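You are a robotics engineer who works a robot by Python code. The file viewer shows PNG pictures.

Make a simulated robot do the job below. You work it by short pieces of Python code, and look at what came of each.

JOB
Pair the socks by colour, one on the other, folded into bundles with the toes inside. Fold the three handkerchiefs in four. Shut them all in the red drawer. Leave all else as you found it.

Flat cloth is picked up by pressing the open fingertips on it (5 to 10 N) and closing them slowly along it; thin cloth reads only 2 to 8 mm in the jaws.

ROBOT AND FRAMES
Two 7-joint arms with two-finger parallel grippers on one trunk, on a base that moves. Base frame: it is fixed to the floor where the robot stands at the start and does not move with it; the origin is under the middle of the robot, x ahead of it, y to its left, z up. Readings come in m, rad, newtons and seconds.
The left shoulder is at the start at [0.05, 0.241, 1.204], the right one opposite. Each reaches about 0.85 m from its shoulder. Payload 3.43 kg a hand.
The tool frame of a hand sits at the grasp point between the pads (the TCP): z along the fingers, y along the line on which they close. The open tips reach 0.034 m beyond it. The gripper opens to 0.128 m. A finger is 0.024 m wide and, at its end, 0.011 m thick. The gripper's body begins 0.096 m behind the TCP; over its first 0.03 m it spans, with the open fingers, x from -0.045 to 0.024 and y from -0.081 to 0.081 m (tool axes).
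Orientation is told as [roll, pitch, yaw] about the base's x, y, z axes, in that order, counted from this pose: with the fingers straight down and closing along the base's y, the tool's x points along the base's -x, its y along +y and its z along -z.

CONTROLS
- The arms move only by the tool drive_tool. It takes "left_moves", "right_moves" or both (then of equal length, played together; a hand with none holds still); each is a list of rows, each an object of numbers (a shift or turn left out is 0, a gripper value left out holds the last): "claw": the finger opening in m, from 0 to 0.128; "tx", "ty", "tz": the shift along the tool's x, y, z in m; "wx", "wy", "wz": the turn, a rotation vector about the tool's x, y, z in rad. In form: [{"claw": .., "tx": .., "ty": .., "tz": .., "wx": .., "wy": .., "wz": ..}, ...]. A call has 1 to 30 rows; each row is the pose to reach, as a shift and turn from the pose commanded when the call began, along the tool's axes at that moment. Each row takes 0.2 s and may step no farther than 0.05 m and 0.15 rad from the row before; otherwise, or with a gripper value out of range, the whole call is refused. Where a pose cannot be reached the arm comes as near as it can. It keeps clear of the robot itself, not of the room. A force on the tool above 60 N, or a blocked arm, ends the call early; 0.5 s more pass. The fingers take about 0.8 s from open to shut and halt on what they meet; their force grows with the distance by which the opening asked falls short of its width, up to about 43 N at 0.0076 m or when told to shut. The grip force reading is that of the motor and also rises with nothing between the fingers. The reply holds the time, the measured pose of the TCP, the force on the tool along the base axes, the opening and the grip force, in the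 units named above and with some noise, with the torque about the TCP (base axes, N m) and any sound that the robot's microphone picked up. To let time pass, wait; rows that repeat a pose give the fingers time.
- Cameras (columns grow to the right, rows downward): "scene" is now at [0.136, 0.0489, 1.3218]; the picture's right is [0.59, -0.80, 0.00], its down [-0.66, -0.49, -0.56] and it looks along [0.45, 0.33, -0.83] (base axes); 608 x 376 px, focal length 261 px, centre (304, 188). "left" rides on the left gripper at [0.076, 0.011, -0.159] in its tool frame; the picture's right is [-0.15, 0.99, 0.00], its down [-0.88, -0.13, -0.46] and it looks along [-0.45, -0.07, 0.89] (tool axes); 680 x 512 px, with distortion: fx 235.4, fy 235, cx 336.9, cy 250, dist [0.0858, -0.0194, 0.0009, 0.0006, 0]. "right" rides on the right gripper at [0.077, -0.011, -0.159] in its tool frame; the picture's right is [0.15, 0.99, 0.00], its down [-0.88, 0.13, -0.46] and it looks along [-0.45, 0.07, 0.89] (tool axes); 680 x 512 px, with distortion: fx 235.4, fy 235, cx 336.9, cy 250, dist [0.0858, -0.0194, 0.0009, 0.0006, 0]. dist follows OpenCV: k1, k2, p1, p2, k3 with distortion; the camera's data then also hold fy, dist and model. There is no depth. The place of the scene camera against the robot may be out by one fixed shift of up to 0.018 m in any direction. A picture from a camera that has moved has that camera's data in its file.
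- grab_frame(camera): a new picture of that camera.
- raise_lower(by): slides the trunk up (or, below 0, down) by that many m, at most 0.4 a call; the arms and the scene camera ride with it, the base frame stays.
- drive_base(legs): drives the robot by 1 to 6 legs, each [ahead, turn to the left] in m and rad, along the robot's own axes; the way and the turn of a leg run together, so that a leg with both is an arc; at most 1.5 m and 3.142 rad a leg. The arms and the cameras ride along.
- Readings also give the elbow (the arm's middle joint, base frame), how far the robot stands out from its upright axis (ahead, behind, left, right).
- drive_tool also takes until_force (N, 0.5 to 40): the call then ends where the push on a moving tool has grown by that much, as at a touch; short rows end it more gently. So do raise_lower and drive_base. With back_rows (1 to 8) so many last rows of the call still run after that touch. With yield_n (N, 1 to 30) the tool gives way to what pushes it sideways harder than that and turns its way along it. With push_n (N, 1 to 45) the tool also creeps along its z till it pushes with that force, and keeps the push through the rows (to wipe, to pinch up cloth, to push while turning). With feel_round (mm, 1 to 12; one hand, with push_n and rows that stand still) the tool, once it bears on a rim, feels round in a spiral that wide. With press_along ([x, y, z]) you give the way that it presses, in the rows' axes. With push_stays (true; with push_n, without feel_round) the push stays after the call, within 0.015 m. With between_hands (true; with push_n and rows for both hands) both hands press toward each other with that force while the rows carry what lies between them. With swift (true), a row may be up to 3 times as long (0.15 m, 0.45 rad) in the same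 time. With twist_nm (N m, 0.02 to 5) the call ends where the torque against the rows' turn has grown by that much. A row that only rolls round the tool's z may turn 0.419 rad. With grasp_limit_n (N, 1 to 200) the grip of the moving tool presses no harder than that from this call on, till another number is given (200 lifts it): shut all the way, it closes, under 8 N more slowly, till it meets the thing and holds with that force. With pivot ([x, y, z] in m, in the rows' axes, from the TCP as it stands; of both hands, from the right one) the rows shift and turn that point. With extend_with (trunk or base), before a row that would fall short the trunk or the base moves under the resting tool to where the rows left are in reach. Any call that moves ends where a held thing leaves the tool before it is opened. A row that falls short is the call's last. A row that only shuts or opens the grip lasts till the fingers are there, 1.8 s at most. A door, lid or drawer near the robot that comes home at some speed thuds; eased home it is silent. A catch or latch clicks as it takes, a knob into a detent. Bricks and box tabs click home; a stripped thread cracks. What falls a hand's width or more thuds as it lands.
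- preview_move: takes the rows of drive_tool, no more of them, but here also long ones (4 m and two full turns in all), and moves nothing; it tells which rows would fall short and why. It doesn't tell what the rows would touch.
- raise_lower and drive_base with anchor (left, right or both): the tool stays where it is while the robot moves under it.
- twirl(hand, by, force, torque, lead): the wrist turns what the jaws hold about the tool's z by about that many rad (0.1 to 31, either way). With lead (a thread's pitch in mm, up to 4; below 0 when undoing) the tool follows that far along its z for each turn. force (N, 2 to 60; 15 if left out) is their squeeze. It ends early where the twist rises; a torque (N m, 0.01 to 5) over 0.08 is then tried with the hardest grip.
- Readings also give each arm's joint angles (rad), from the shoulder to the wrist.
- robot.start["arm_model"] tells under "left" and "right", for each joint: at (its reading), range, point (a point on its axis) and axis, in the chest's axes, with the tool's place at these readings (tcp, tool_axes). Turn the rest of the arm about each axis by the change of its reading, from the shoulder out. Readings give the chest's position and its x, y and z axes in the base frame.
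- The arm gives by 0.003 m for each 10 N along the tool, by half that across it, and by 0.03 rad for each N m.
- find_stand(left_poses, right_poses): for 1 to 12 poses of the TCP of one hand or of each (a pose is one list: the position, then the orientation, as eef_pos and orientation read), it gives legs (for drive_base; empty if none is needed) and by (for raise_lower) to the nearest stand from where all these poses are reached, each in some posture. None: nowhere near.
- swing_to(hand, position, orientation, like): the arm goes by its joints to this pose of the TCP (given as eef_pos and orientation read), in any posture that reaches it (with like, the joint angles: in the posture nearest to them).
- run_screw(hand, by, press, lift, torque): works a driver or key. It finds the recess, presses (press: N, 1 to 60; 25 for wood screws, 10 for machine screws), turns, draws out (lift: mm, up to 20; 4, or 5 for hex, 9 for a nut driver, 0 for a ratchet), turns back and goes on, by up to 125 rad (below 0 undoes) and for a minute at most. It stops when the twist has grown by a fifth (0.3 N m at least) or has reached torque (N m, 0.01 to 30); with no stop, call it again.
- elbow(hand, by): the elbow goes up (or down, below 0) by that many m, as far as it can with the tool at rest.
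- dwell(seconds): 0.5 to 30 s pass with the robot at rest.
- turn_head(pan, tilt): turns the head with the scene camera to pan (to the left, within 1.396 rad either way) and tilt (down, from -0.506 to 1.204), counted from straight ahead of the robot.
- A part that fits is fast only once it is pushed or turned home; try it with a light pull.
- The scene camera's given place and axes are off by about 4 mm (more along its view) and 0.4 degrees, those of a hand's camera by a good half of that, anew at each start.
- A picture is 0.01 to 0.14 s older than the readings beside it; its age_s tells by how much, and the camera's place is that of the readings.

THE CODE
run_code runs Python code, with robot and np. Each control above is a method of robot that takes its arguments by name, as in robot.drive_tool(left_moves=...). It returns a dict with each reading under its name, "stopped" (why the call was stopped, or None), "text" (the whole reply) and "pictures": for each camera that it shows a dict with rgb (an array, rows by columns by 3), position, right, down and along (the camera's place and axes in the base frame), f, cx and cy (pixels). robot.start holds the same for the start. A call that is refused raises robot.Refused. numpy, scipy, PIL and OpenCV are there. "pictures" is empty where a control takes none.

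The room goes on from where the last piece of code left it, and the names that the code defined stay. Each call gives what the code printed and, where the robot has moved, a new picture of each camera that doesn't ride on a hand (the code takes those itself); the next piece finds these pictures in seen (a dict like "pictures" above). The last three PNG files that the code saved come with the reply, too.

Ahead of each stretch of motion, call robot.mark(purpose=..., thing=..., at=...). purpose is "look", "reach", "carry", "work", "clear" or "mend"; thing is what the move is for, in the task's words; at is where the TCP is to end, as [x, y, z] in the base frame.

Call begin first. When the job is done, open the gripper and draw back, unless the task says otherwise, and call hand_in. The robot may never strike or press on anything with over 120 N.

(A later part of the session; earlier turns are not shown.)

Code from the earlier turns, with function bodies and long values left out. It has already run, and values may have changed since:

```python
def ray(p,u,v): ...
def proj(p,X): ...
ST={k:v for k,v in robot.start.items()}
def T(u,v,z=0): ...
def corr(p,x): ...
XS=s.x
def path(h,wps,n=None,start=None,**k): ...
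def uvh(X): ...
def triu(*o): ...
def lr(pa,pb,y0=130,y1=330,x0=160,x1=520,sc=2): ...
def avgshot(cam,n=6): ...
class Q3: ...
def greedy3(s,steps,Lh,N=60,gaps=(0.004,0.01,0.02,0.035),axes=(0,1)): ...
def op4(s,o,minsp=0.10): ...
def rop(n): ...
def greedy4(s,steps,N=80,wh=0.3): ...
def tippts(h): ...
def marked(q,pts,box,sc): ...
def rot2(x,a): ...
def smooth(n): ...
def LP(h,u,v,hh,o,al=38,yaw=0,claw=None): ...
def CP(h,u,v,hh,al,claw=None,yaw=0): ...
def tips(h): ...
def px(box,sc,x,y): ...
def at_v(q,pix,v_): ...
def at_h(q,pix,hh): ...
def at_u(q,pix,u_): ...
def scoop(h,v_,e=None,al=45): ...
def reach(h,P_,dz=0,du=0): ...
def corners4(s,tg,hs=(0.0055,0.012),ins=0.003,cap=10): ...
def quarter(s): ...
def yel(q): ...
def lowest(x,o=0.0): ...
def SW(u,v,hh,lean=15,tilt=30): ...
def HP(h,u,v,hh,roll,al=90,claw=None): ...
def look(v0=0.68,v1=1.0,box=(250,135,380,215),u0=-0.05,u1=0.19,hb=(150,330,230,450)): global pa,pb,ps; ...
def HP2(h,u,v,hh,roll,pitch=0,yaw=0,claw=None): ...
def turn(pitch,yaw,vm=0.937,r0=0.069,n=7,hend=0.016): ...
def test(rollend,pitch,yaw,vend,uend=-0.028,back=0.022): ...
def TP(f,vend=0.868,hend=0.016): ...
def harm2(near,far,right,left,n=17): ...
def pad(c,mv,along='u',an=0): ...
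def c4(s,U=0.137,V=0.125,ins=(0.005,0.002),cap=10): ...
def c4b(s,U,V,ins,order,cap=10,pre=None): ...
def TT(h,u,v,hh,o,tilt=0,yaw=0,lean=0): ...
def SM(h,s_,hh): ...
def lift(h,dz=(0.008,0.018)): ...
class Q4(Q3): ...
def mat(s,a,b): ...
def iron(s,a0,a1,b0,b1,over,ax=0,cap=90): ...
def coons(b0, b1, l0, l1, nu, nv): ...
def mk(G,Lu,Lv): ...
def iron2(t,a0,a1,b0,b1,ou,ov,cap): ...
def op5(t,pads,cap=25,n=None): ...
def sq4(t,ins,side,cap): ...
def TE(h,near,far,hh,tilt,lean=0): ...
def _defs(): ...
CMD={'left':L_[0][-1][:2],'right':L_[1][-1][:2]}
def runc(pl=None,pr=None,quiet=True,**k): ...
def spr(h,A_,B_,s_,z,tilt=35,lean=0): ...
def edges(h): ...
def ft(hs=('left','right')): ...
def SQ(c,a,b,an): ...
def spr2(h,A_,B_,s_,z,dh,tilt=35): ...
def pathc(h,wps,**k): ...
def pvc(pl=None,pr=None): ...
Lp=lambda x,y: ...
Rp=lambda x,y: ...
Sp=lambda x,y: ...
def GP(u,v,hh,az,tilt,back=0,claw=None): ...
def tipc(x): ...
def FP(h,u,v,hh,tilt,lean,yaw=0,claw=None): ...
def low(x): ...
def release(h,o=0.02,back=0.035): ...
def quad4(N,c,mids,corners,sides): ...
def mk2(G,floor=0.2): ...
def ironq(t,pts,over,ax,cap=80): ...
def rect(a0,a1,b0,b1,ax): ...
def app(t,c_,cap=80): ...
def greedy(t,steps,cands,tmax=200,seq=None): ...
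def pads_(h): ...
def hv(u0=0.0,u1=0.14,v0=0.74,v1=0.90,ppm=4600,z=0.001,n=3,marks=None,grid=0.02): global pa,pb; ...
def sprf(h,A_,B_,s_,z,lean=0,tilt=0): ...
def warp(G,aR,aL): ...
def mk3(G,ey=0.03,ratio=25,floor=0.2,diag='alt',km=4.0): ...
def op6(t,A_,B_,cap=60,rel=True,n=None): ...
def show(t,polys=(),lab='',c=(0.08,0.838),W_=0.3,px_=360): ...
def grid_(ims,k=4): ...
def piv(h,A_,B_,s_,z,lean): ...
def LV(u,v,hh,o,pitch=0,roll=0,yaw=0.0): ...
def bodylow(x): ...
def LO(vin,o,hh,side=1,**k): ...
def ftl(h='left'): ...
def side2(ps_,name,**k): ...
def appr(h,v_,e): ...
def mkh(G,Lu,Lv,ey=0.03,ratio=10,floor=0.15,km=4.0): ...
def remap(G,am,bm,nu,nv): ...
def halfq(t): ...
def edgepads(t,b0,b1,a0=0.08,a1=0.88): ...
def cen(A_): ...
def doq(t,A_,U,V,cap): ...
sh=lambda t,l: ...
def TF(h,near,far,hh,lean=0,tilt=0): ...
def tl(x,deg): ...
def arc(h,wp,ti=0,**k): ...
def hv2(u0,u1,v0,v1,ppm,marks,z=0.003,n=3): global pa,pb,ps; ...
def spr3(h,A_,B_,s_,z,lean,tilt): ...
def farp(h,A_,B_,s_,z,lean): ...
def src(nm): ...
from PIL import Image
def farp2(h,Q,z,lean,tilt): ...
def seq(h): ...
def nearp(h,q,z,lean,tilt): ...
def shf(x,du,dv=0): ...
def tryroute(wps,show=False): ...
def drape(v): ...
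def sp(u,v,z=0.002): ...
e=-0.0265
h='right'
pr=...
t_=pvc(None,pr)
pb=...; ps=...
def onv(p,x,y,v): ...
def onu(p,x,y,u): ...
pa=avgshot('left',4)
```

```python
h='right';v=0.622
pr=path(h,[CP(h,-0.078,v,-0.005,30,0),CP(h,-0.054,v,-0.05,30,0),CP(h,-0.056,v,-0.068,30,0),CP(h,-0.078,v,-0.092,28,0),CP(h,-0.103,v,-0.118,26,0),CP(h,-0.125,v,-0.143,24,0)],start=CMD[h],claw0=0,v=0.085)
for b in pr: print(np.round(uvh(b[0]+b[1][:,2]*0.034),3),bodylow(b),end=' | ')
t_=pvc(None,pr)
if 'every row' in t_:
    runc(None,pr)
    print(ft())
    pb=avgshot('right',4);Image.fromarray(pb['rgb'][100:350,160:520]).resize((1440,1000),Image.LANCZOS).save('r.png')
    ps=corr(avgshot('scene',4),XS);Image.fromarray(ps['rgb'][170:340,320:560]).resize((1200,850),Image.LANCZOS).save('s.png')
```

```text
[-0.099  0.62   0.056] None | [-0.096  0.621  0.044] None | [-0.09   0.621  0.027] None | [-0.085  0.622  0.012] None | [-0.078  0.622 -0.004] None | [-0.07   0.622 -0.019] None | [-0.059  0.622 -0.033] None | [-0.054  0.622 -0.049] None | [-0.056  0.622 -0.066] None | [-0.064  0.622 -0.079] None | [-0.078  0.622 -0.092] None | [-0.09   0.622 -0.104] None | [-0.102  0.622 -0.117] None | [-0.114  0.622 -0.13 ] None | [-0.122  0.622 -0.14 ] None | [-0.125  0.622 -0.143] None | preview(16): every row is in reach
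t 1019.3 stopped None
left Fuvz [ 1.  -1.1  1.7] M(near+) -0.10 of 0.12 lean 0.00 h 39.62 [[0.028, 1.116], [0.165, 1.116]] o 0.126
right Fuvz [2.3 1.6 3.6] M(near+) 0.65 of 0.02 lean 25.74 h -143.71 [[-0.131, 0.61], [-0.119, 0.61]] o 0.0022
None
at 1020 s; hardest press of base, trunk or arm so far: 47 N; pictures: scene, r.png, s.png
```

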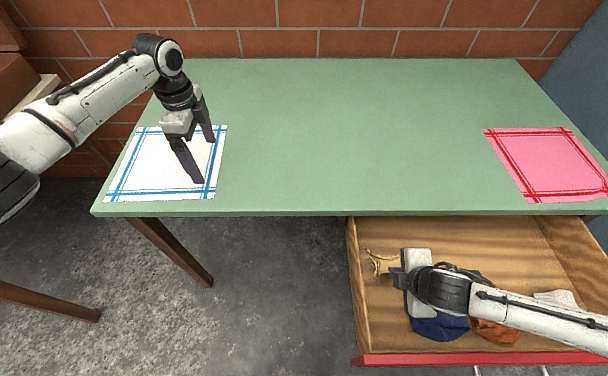

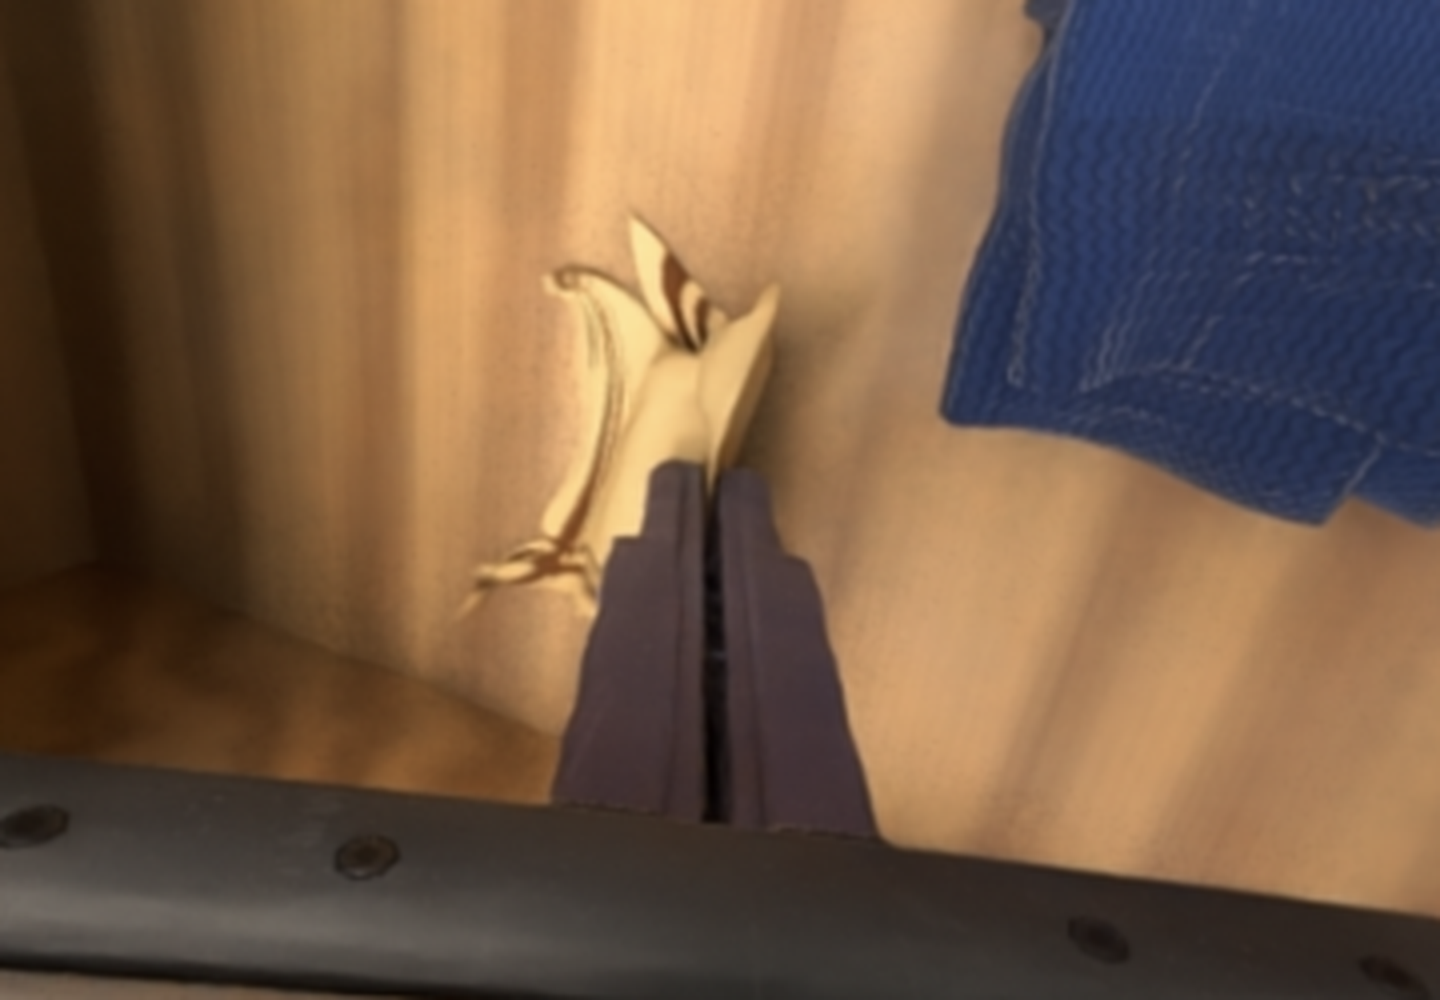

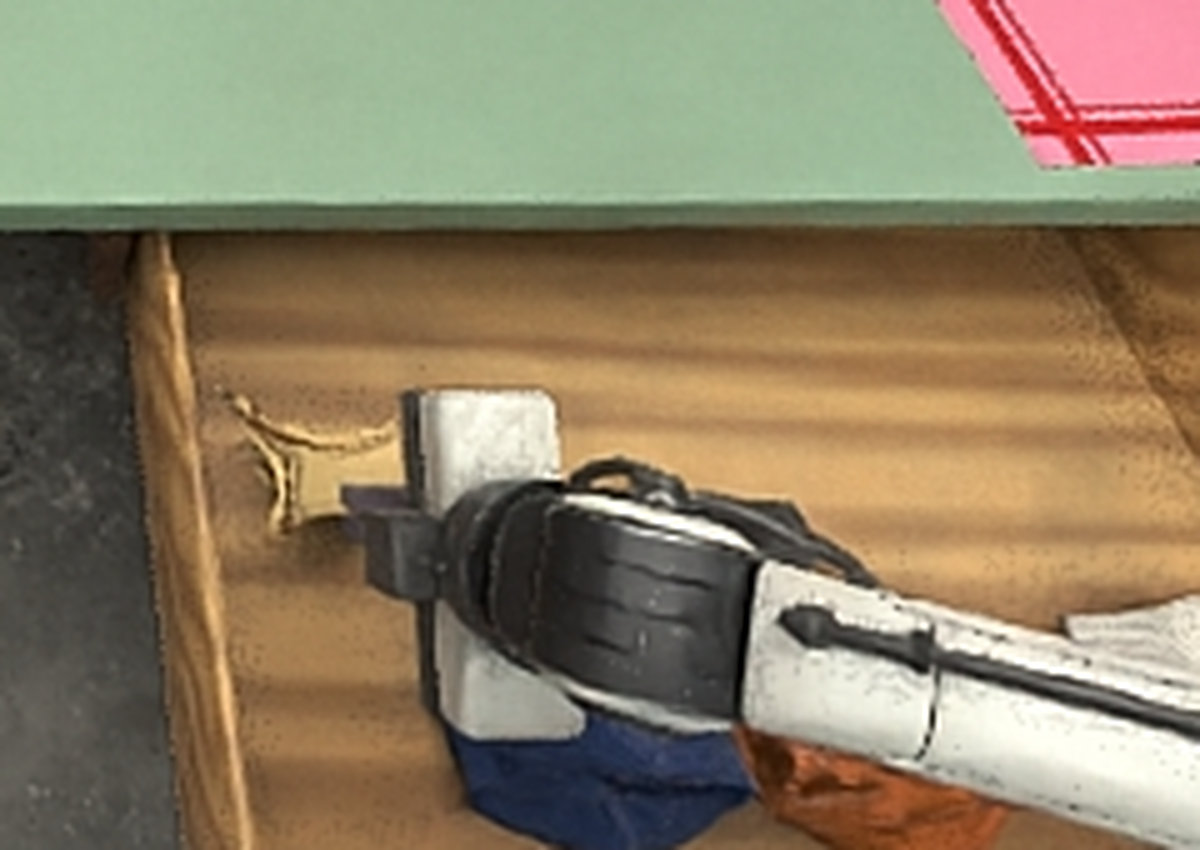

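```python
h='right'
pr=[CP(h,-0.129,v,-0.148,24,0),CP(h,-0.136,v,-0.156,23,0),CP(h,-0.142,v,-0.161,22,0),CP(h,-0.144,v,-0.162,21,0),LP(h,-0.153,v,-0.163,0.012,19),LP(h,-0.166,v,-0.163,0.025,16),LP(h,-0.171,v,-0.163,0.026,15)]
print([round(low(x),4) for x in pr])
t_=pvc(None,pr)
runc(None,pr)
print(ft())
pb=avgshot('right',4);Image.fromarray(pb['rgb'][100:350,160:520]).resize((1440,1000),Image.LANCZOS).save('r.png')
```

```text
[np.float64(-0.1525), np.float64(-0.1603), np.float64(-0.1651), np.float64(-0.1659), np.float64(-0.1666), np.float64(-0.166), np.float64(-0.1658)]
preview(7): every row is in reach
t 1021.9 stopped None
left Fuvz [ 0.9 -1.1  1.7] M(near+) -0.11 of 0.12 lean 0.00 h 39.62 [[0.028, 1.116], [0.165, 1.116]] o 0.126
right Fuvz [ 2.4 -1.6  2.6] M(near+) 0.65 of 0.05 lean 15.35 h -159.31 [[-0.175, 0.61], [-0.14, 0.61]] o 0.0252
None
at 1023 s; hardest press of base, trunk or arm so far: 47 N; pictures: scene, r.png
```

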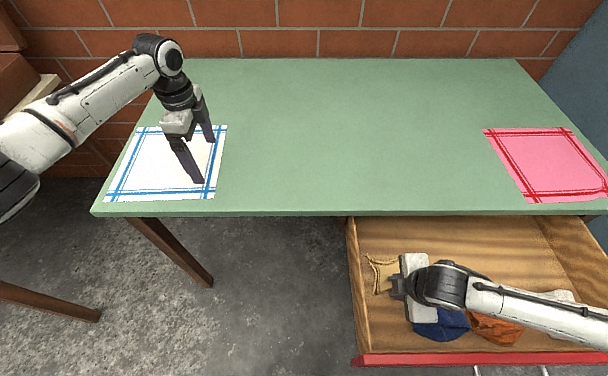

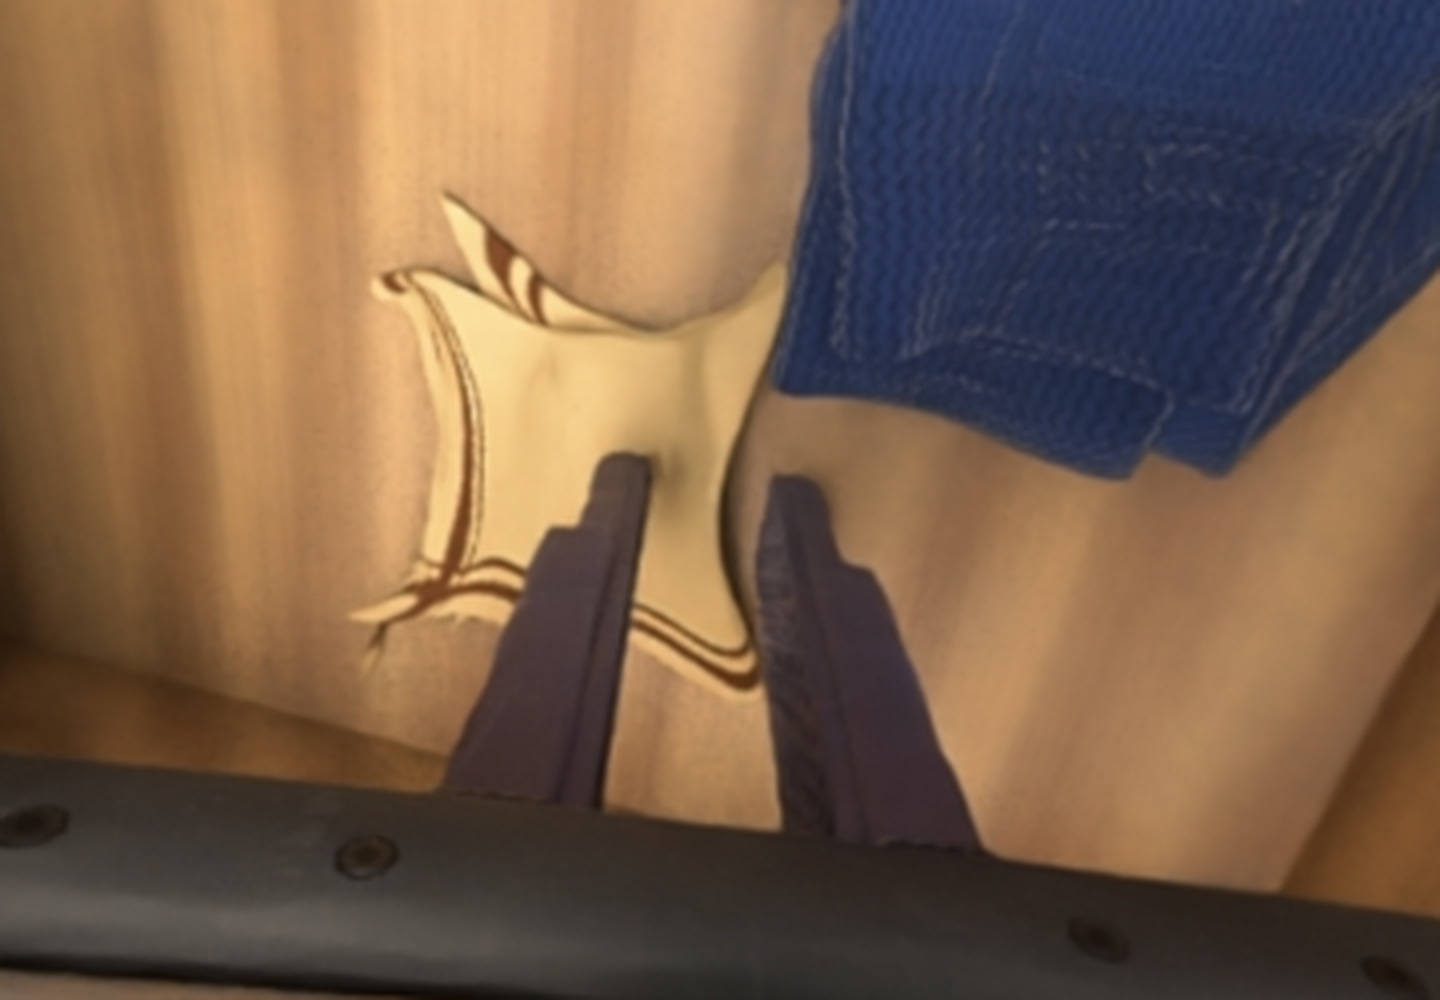

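```python
h='right'
pr=path(h,[LP(h,-0.172,v,-0.12,0.03,14),LP(h,-0.12,0.60,-0.02,0.04,12),TT(h,-0.05,0.56,0.04,0.047,0,0,10)],start=CMD[h],claw0=0.026)
t_=pvc(None,pr)
if 'every row' in t_:
    robot.mark(purpose='clear',thing='yellow handkerchief',at=[float(x) for x in pr[-1][0]])
    runc(None,pr)
ps=corr(avgshot('scene',6),XS);pa=avgshot('left',4);pb=avgshot('right',4)
side2([ps,pb],'dr.png',u0=-0.2,u1=-0.02,v0=0.52,v1=0.72,ppm=3200,z=-0.166,grid=0.02)
side2([pa,ps],'w.png',u0=-0.05,u1=0.31,v0=1.04,v1=1.40,ppm=2000,z=0.001,grid=0.02)
```

```text
preview(8): every row is in reach
t 1025.3 stopped None
at 1026 s; hardest press of base, trunk or arm so far: 47 N; pictures: scene, dr.png, w.png
```

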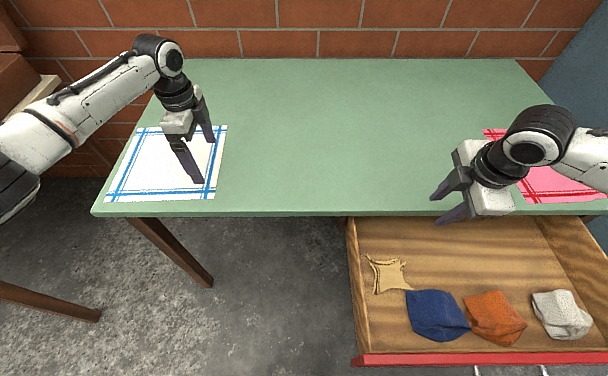

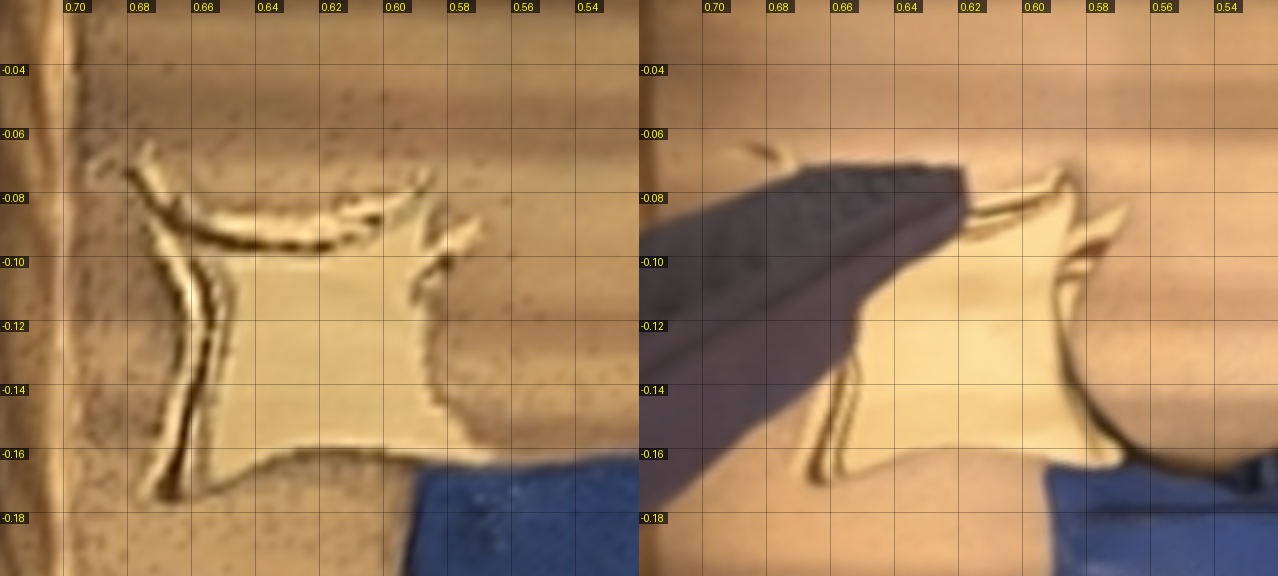

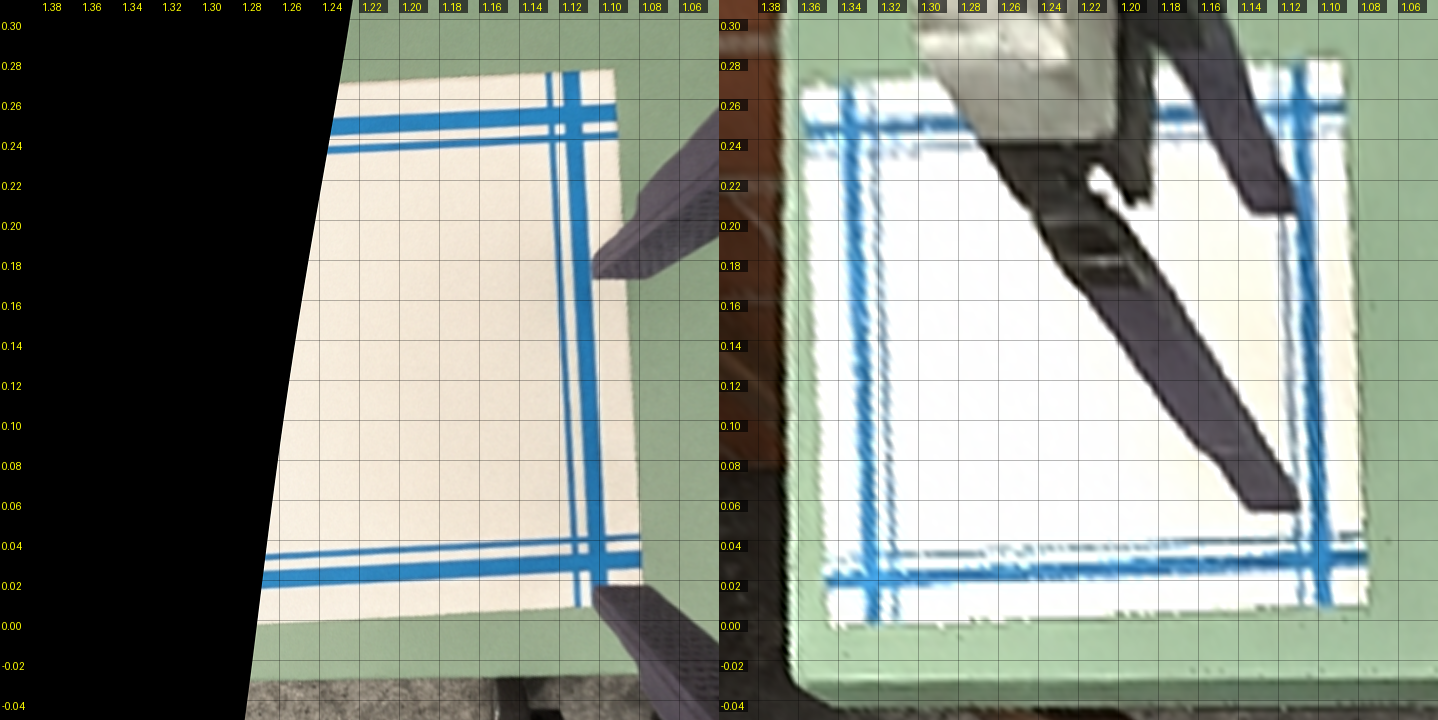

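```python
h='left'
S0=np.array([0.118,1.108,3.0]);S1=np.array([0.0675,0.736,0.0]);TI=18
def sl_(k,z=-0.001):
    s=S0+(S1-S0)*k;return TT(h,s[0],s[1]-0.012*np.cos(np.radians(TI)),z,0.128,TI,s[2])
dn=path(h,[sl_(0,0.012),sl_(0,0.003)],start=CMD[h],claw0=0.128,n=6)+[sl_(0,-0.001)]
pl=dn+[sl_(k) for k in(0.01,0.04,0.09,0.16,0.24,0.32,0.39,0.43,0.45)]
t_=pvc(pl+[sl_(0.7),sl_(1)])
print([np.round(uvh(pl[6][0]+pl[6][1]@[a,b,0.034]),3) for a in(-0.012,0.012) for b in(-0.0695,0.0695)])
if 'every row' in t_:
    robot.mark(purpose='reach',thing='white handkerchief',at=[float(x) for x in dn[-1][0]])
    runc(dn);print(ft())
```

```text
preview(18): left hand would fall short: row 18 (row 18: the arm would meet the robot's body; short by 0.009 m and 0.0 rad; the last pose is in reach with the trunk moved by -0.05 m; with extend_with the robot looks for a place from which the rows are in reach)
[array([0.049, 1.082, 0.006]), array([0.188, 1.089, 0.006]), array([ 0.048,  1.104, -0.001]), array([ 0.187,  1.112, -0.001])]
at 1026 s; hardest press of base, trunk or arm so far: 47 N; pictures: scene
```

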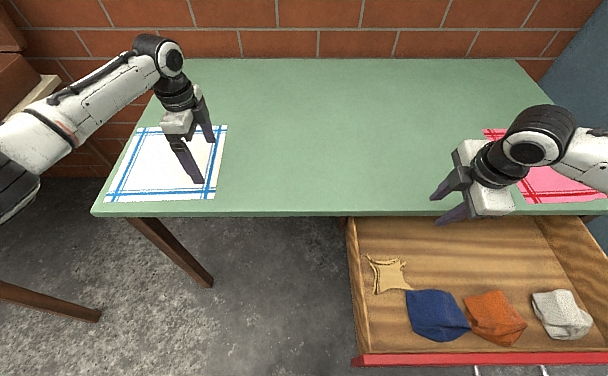

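```python
for TI in(24,30):
    print(TI);pvc([sl_(0,0.01),sl_(0),sl_(0.35),sl_(0.7),sl_(0.9),sl_(1),sl_(1.04)])
```

```text
24
preview(7): every row is in reach
30
preview(7): every row is in reach
at 1026 s; hardest press of base, trunk or arm so far: 47 N; pictures: scene
```

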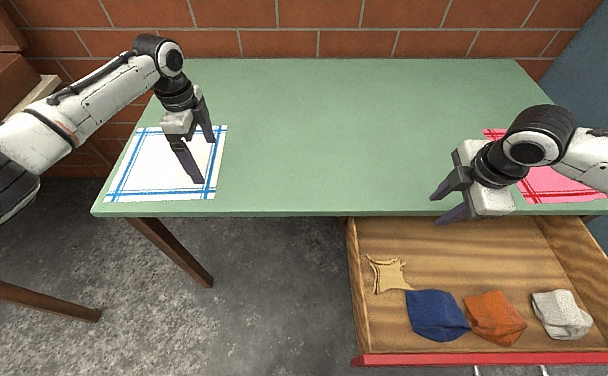

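```python
TI=24
dn=path(h,[sl_(0,0.012),sl_(0,0.003)],start=CMD[h],claw0=0.128,n=6)+[sl_(0,-0.0012)]*2
t_=pvc(dn)
if 'every row' in t_:
    robot.mark(purpose='reach',thing='white handkerchief',at=[float(x) for x in dn[-1][0]])
    runc(dn);print(ft())
    pa=avgshot('left',3);Image.fromarray(pa['rgb'][60:350,130:550]).resize((1260,870),Image.LANCZOS).save('l.png')
```

```text
preview(8): every row is in reach
t 1027.5 stopped None
left Fuvz [ 0.6 -1.2  5.8] M(near+) -0.11 of 0.40 lean -0.10 h 0.97 [[0.049, 1.104], [0.186, 1.111]] o 0.126
right Fuvz [ 1.4 -0.7 -0.4] M(near+) 0.30 of -0.01 lean 10.19 h 45.51 [[-0.079, 0.548], [-0.022, 0.548]] o 0.0464
None
at 1027 s; hardest press of base, trunk or arm so far: 47 N; pictures: scene, l.png
```

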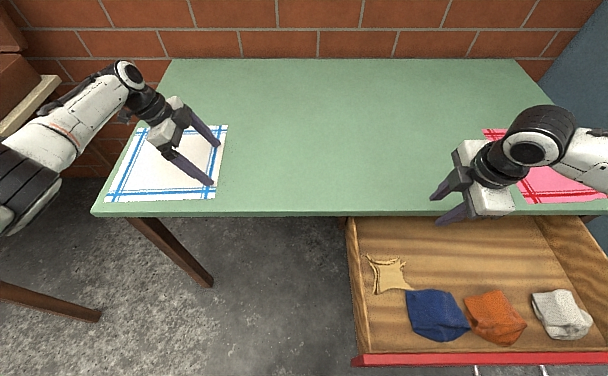

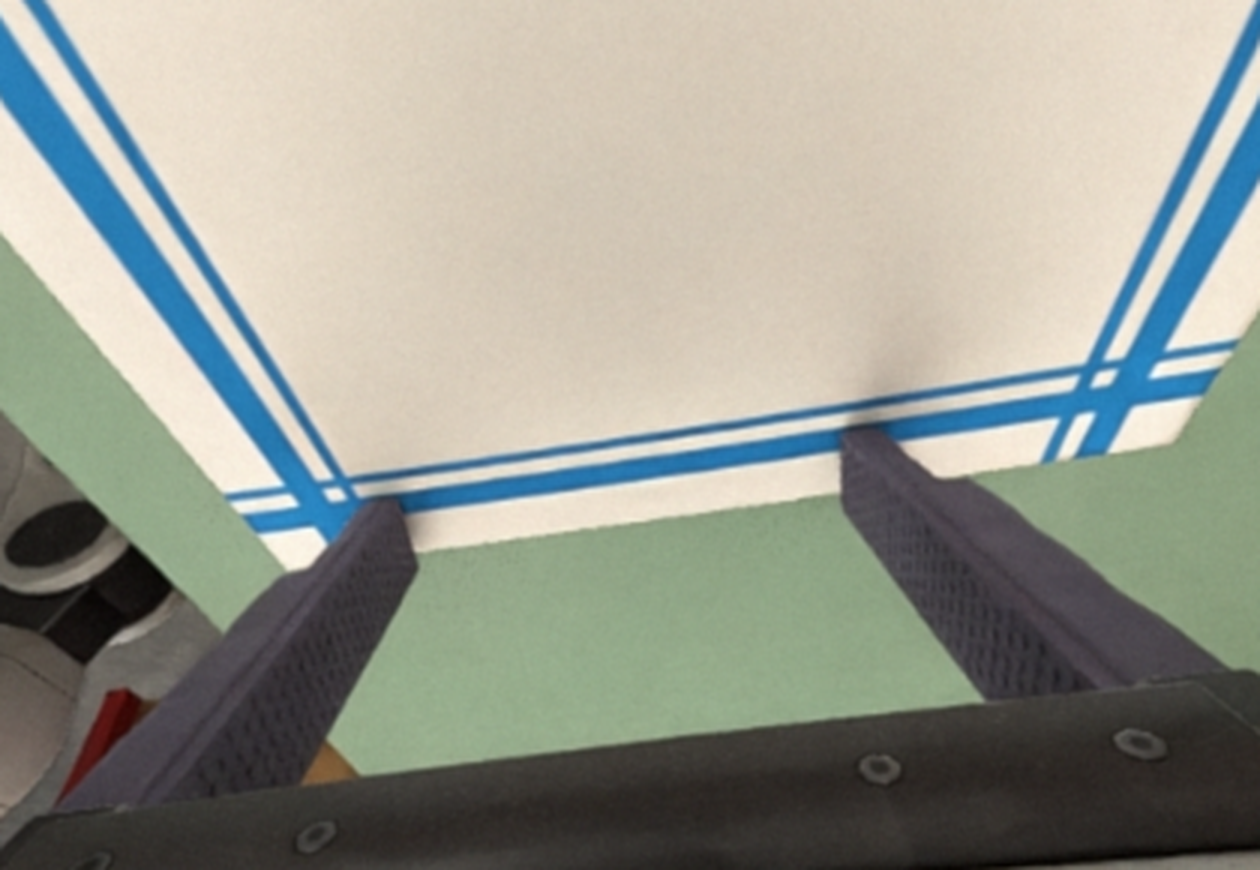

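```python
pl=[sl_(k,-0.0017) for k in(0.008,0.03,0.07,0.12,0.18,0.24,0.29,0.32,0.33)]
robot.mark(purpose='carry',thing='white handkerchief',at=[float(x) for x in sl_(1)[0]])
runc(pl);print(ft())
ps=corr(avgshot('scene',4),XS);pa=avgshot('left',3)
side2([pa,ps],'w.png',u0=-0.07,u1=0.29,v0=0.92,v1=1.28,ppm=2000,z=0.001,grid=0.02)
```

```text
t 1029.6 stopped None
left Fuvz [0.2 0.6 5. ] M(near+) -0.03 of 0.34 lean 0.00 h 0.96 [[0.034, 0.983], [0.171, 0.988]] o 0.126
right Fuvz [ 1.4 -0.7 -0.5] M(near+) 0.29 of -0.01 lean 10.19 h 45.51 [[-0.079, 0.548], [-0.022, 0.548]] o 0.0464
None
at 1030 s; hardest press of base, trunk or arm so far: 47 N; pictures: scene, w.png
```

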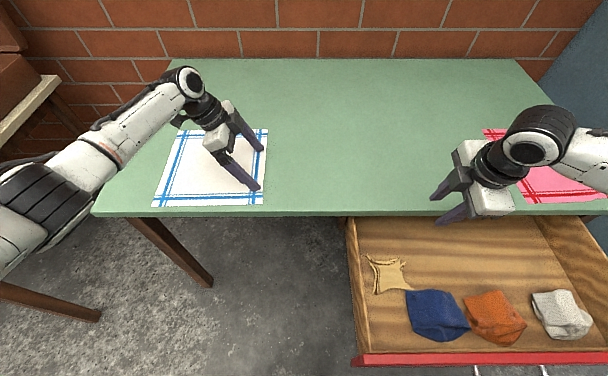

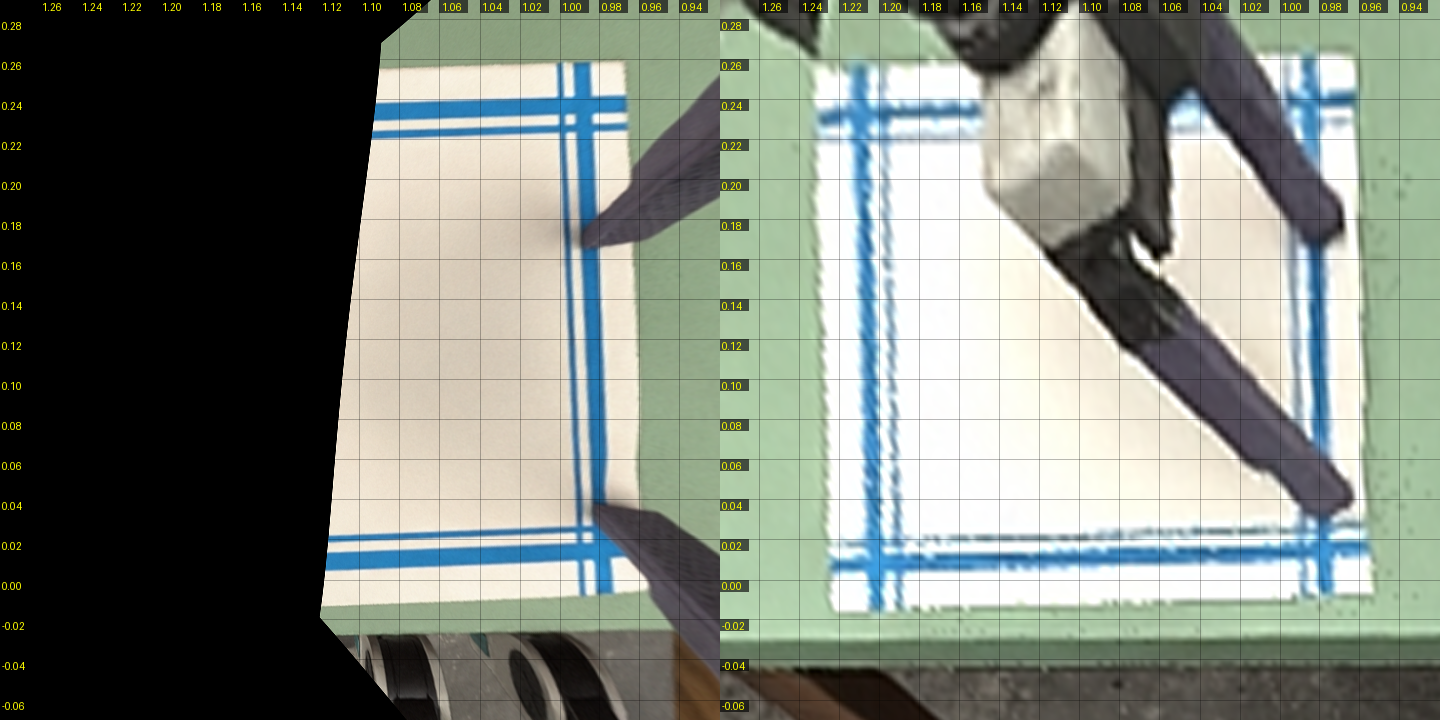

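```python
S0=S0+(S1-S0)*0.33;S1=np.array([0.0615,0.738,0.0])
pl=path(h,[sl_(1,-0.0017)],start=CMD[h],claw0=0.128,v=0.11)
t_=pvc(pl)
if 'every row' in t_:
    runc(pl);print(ft())
    ps=corr(avgshot('scene',4),XS);pa=avgshot('left',3)
    side2([pa,ps],'w.png',u0=-0.09,u1=0.27,v0=0.66,v1=1.02,ppm=2000,z=0.001,grid=0.02)
```

```text
preview(14): every row is in reach
t 1032.7 stopped None
left Fuvz [1.1 1.9 4.8] M(near+) 0.16 of 0.33 lean 0.00 h 1.06 [[-0.006, 0.738], [0.131, 0.738]] o 0.126
right Fuvz [ 1.7 -0.5 -0.1] M(near+) 0.40 of -0.00 lean 10.19 h 45.51 [[-0.079, 0.548], [-0.022, 0.548]] o 0.0464
None
at 1033 s; hardest press of base, trunk or arm so far: 47 N; pictures: scene, w.png
```

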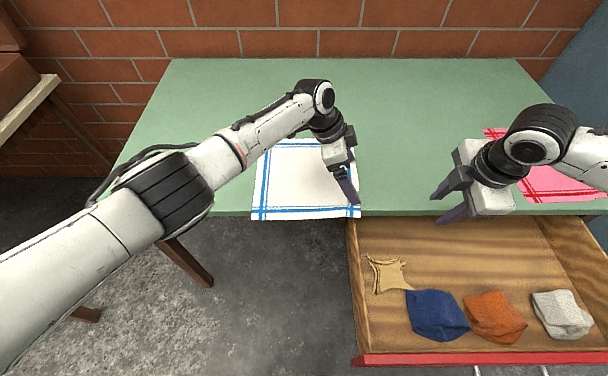

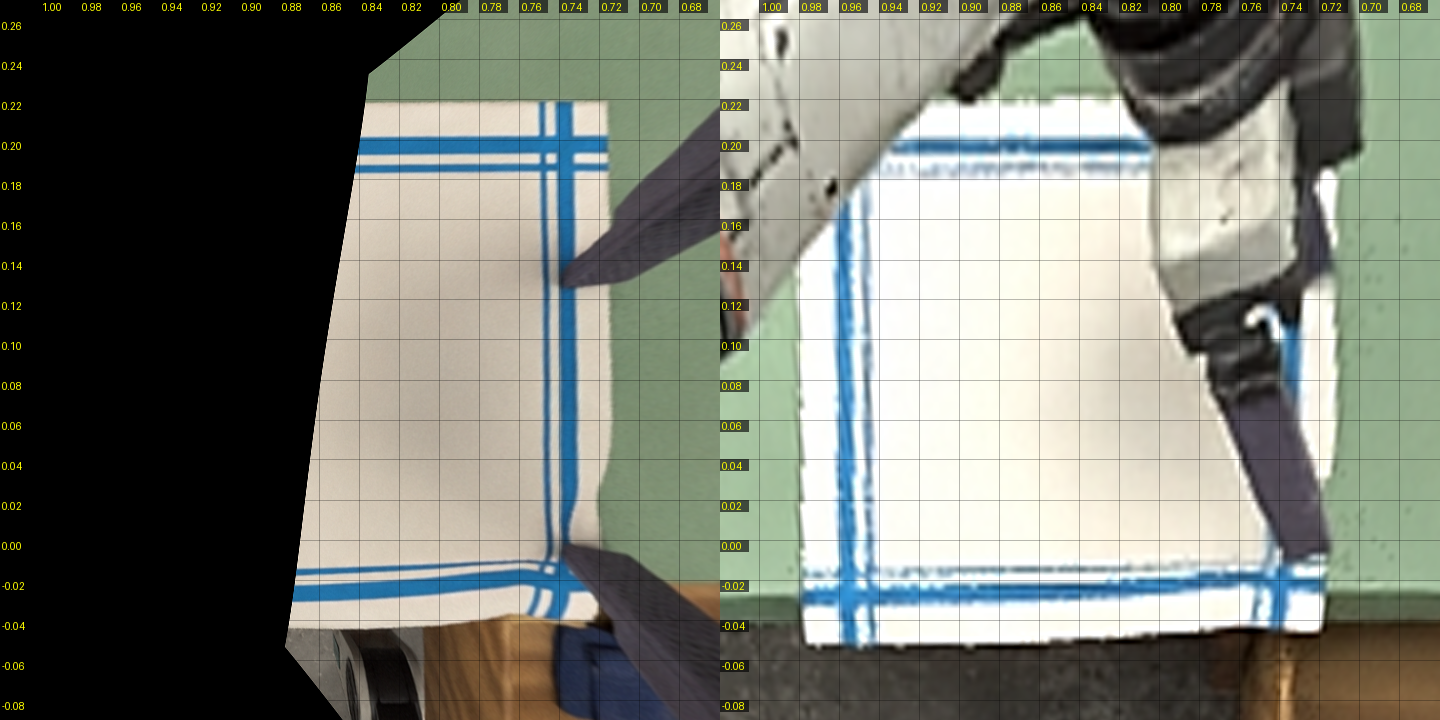

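```python
def t2(pA,a,pB,b,z=0.001): return triu((pA,*np.ravel(proj(pA,T(*a,z)))[:2]),(pB,*np.ravel(proj(pB,T(*b,z)))[:2]))
side2([pa,ps],'w.png',u0=-0.07,u1=0.03,v0=0.69,v1=0.83,ppm=5500,z=0.001,grid=0.01)
```

```text
at 1033 s; hardest press of base, trunk or arm so far: 47 N; pictures: w.png
```

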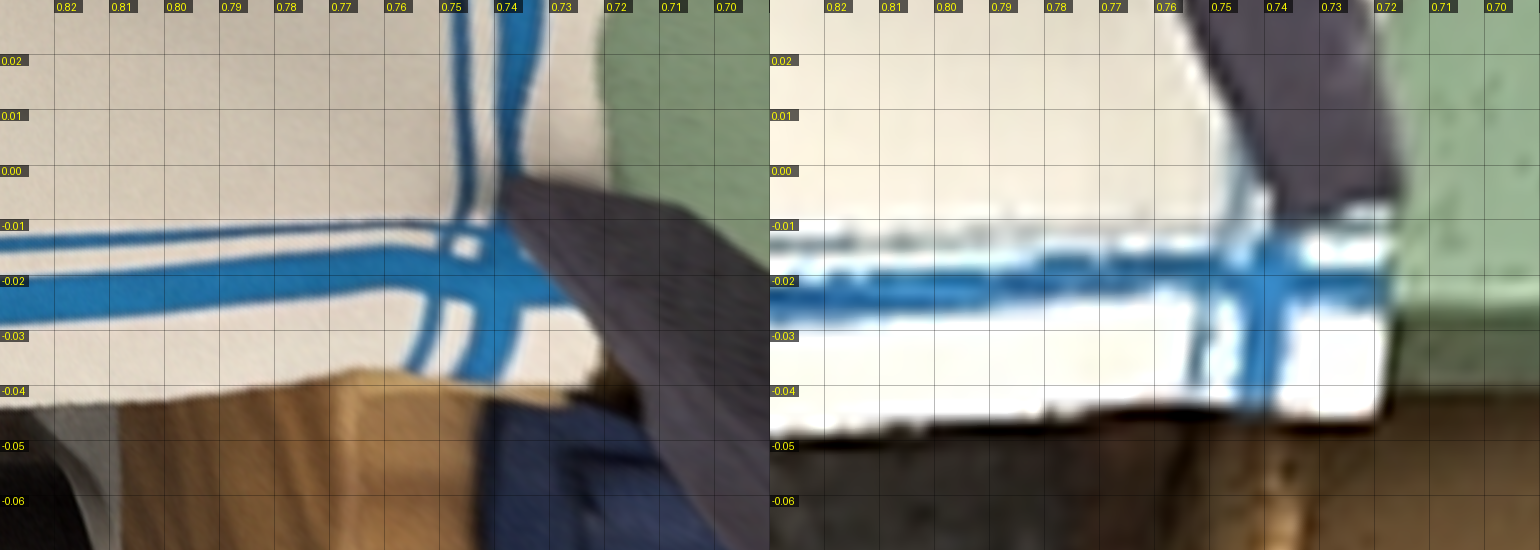

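```python
VS={'left':0.957,'right':0.740};EDG={'left':-0.027,'right':-0.0245}
l0=[sl_(1,0.004),sl_(1,0.014)]
l1=path('left',[TT('left',0.055,0.76,0.035,0.115,20),TT('left',0.0,0.92,0.05,0.06,3,0,20),LP('left',-0.072,VS['left'],0.022,0.047,38),LP('left',EDG['left']-0.048,VS['left'],0.002,0.047,45)],start=l0[-1][:2],claw0=0.128)
pl=l0+l1
r1=path('right',[LP('right',-0.08,0.68,0.028,0.047,30),LP('right',EDG['right']-0.048,VS['right'],0.002,0.047,45)],start=CMD['right'],claw0=0.047,n=10)
pr=[(*CMD['right'],0.047)]*(len(pl)-len(r1))+r1
t_=pvc(pl,pr)
if 'every row' in t_:
    robot.mark(purpose='reach',thing='white handkerchief',at=[float(x) for x in pl[-1][0]])
    runc(pl,pr);print(ft())
    hv2(-0.08,0.25,0.68,1.02,1500,[],z=0.001)
    lr(pa,pb,130,350,160,520,2)
```

```text
preview(14): every row is in reach
t 1036.1 stopped None
left Fuvz [ 1.1 -1.4  1. ] M(near+) 0.17 of 0.02 lean 57.14 h 18.90 [[-0.079, 0.969], [-0.038, 0.969]] o 0.0468
right Fuvz [ 0.1 -0.4  3.7] M(near+) 0.58 of 0.08 lean 56.92 h 18.22 [[-0.076, 0.728], [-0.035, 0.728]] o 0.0464
None
at 1036 s; hardest press of base, trunk or arm so far: 47 N; pictures: scene, ab.png, lr.png
```

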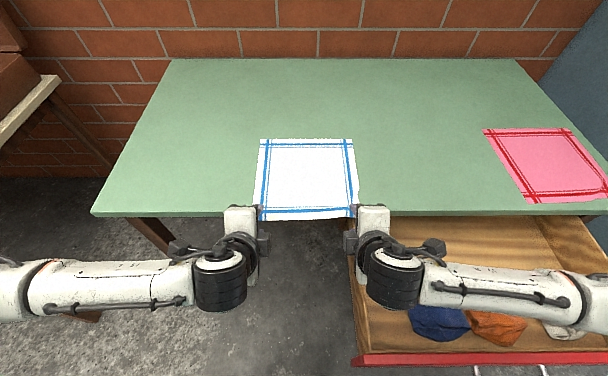

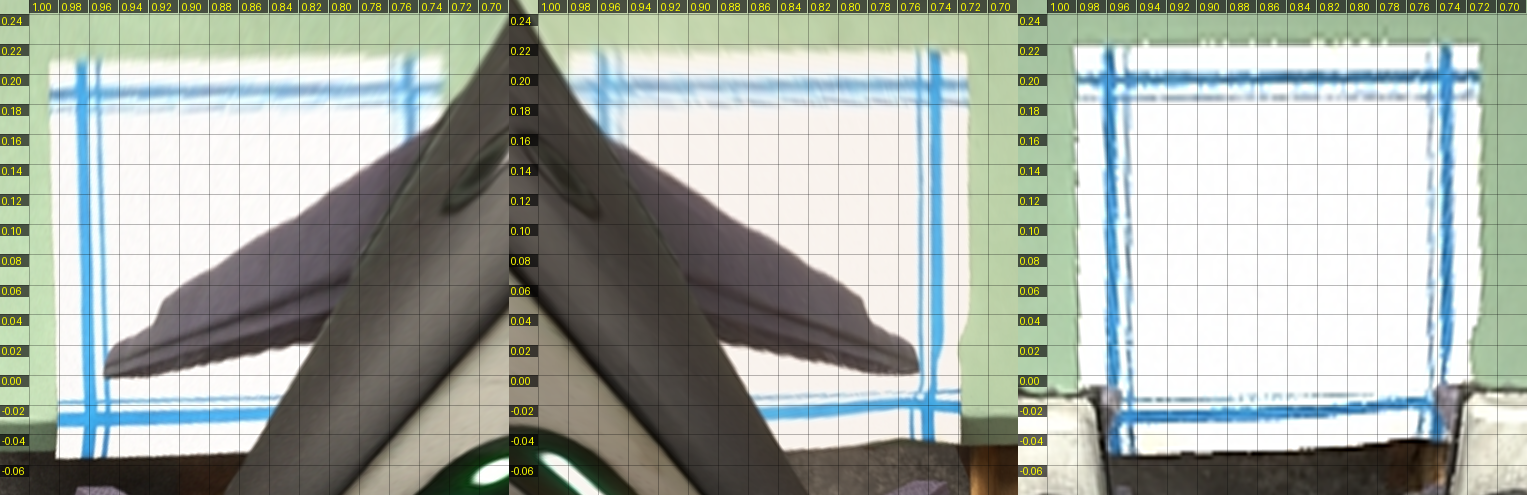

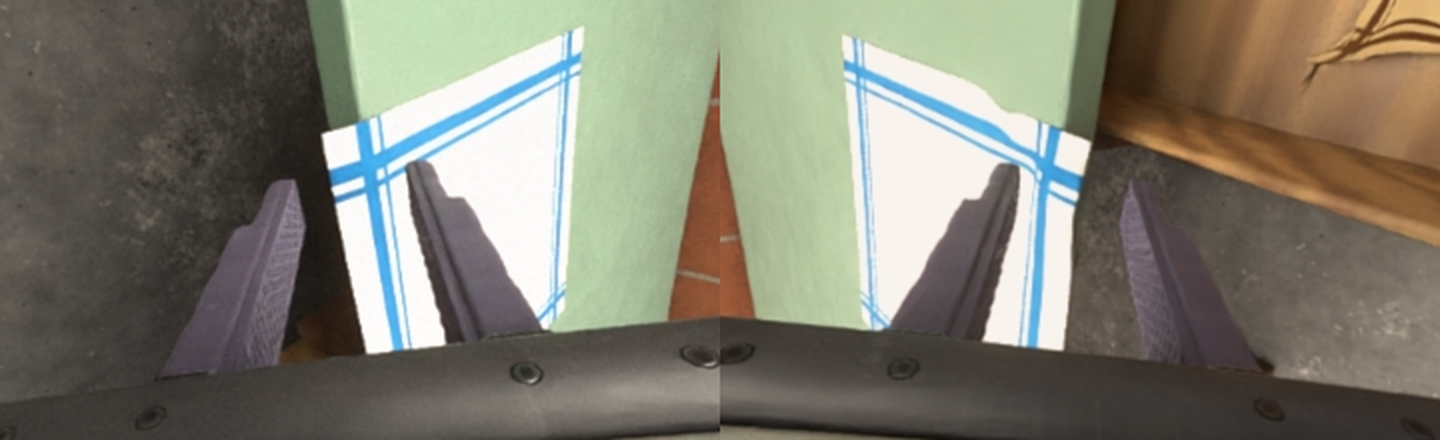

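```python
EDG={'left':-0.028,'right':-0.0245}
def scp(h,v,e): return [LP(h,e-0.043,v,-0.012,0.047,45),LP(h,e-0.029,v,-0.021,0.046,45),LP(h,e-0.017,v,-0.02,0.042,45)]+scoop(h,v,e)[1:]
pl,pr=scp('left',VS['left'],EDG['left']),scp('right',VS['right'],EDG['right'])
t_=pvc(pl,pr)
if 'every row' in t_:
    runc(pl,pr);print(ft())
    hv2(-0.08,0.25,0.68,1.02,1500,[],z=0.001)
    lr(pa,pb,130,350,160,520,2)
```

```text
preview(11): every row is in reach
t 1038.4 stopped None
left Fuvz [ 0.6 -1.8  1.6] M(near+) 0.07 of 0.01 lean 56.92 h 4.80 [[-0.034, 0.969], [-0.025, 0.969]] o 0.0018
right Fuvz [ 4.8 -2.4  5. ] M(near+) 1.03 of 0.02 lean 57.93 h 5.47 [[-0.031, 0.728], [-0.022, 0.728]] o 0.0018
None
at 1038 s; hardest press of base, trunk or arm so far: 47 N; pictures: scene, ab.png, lr.png
```

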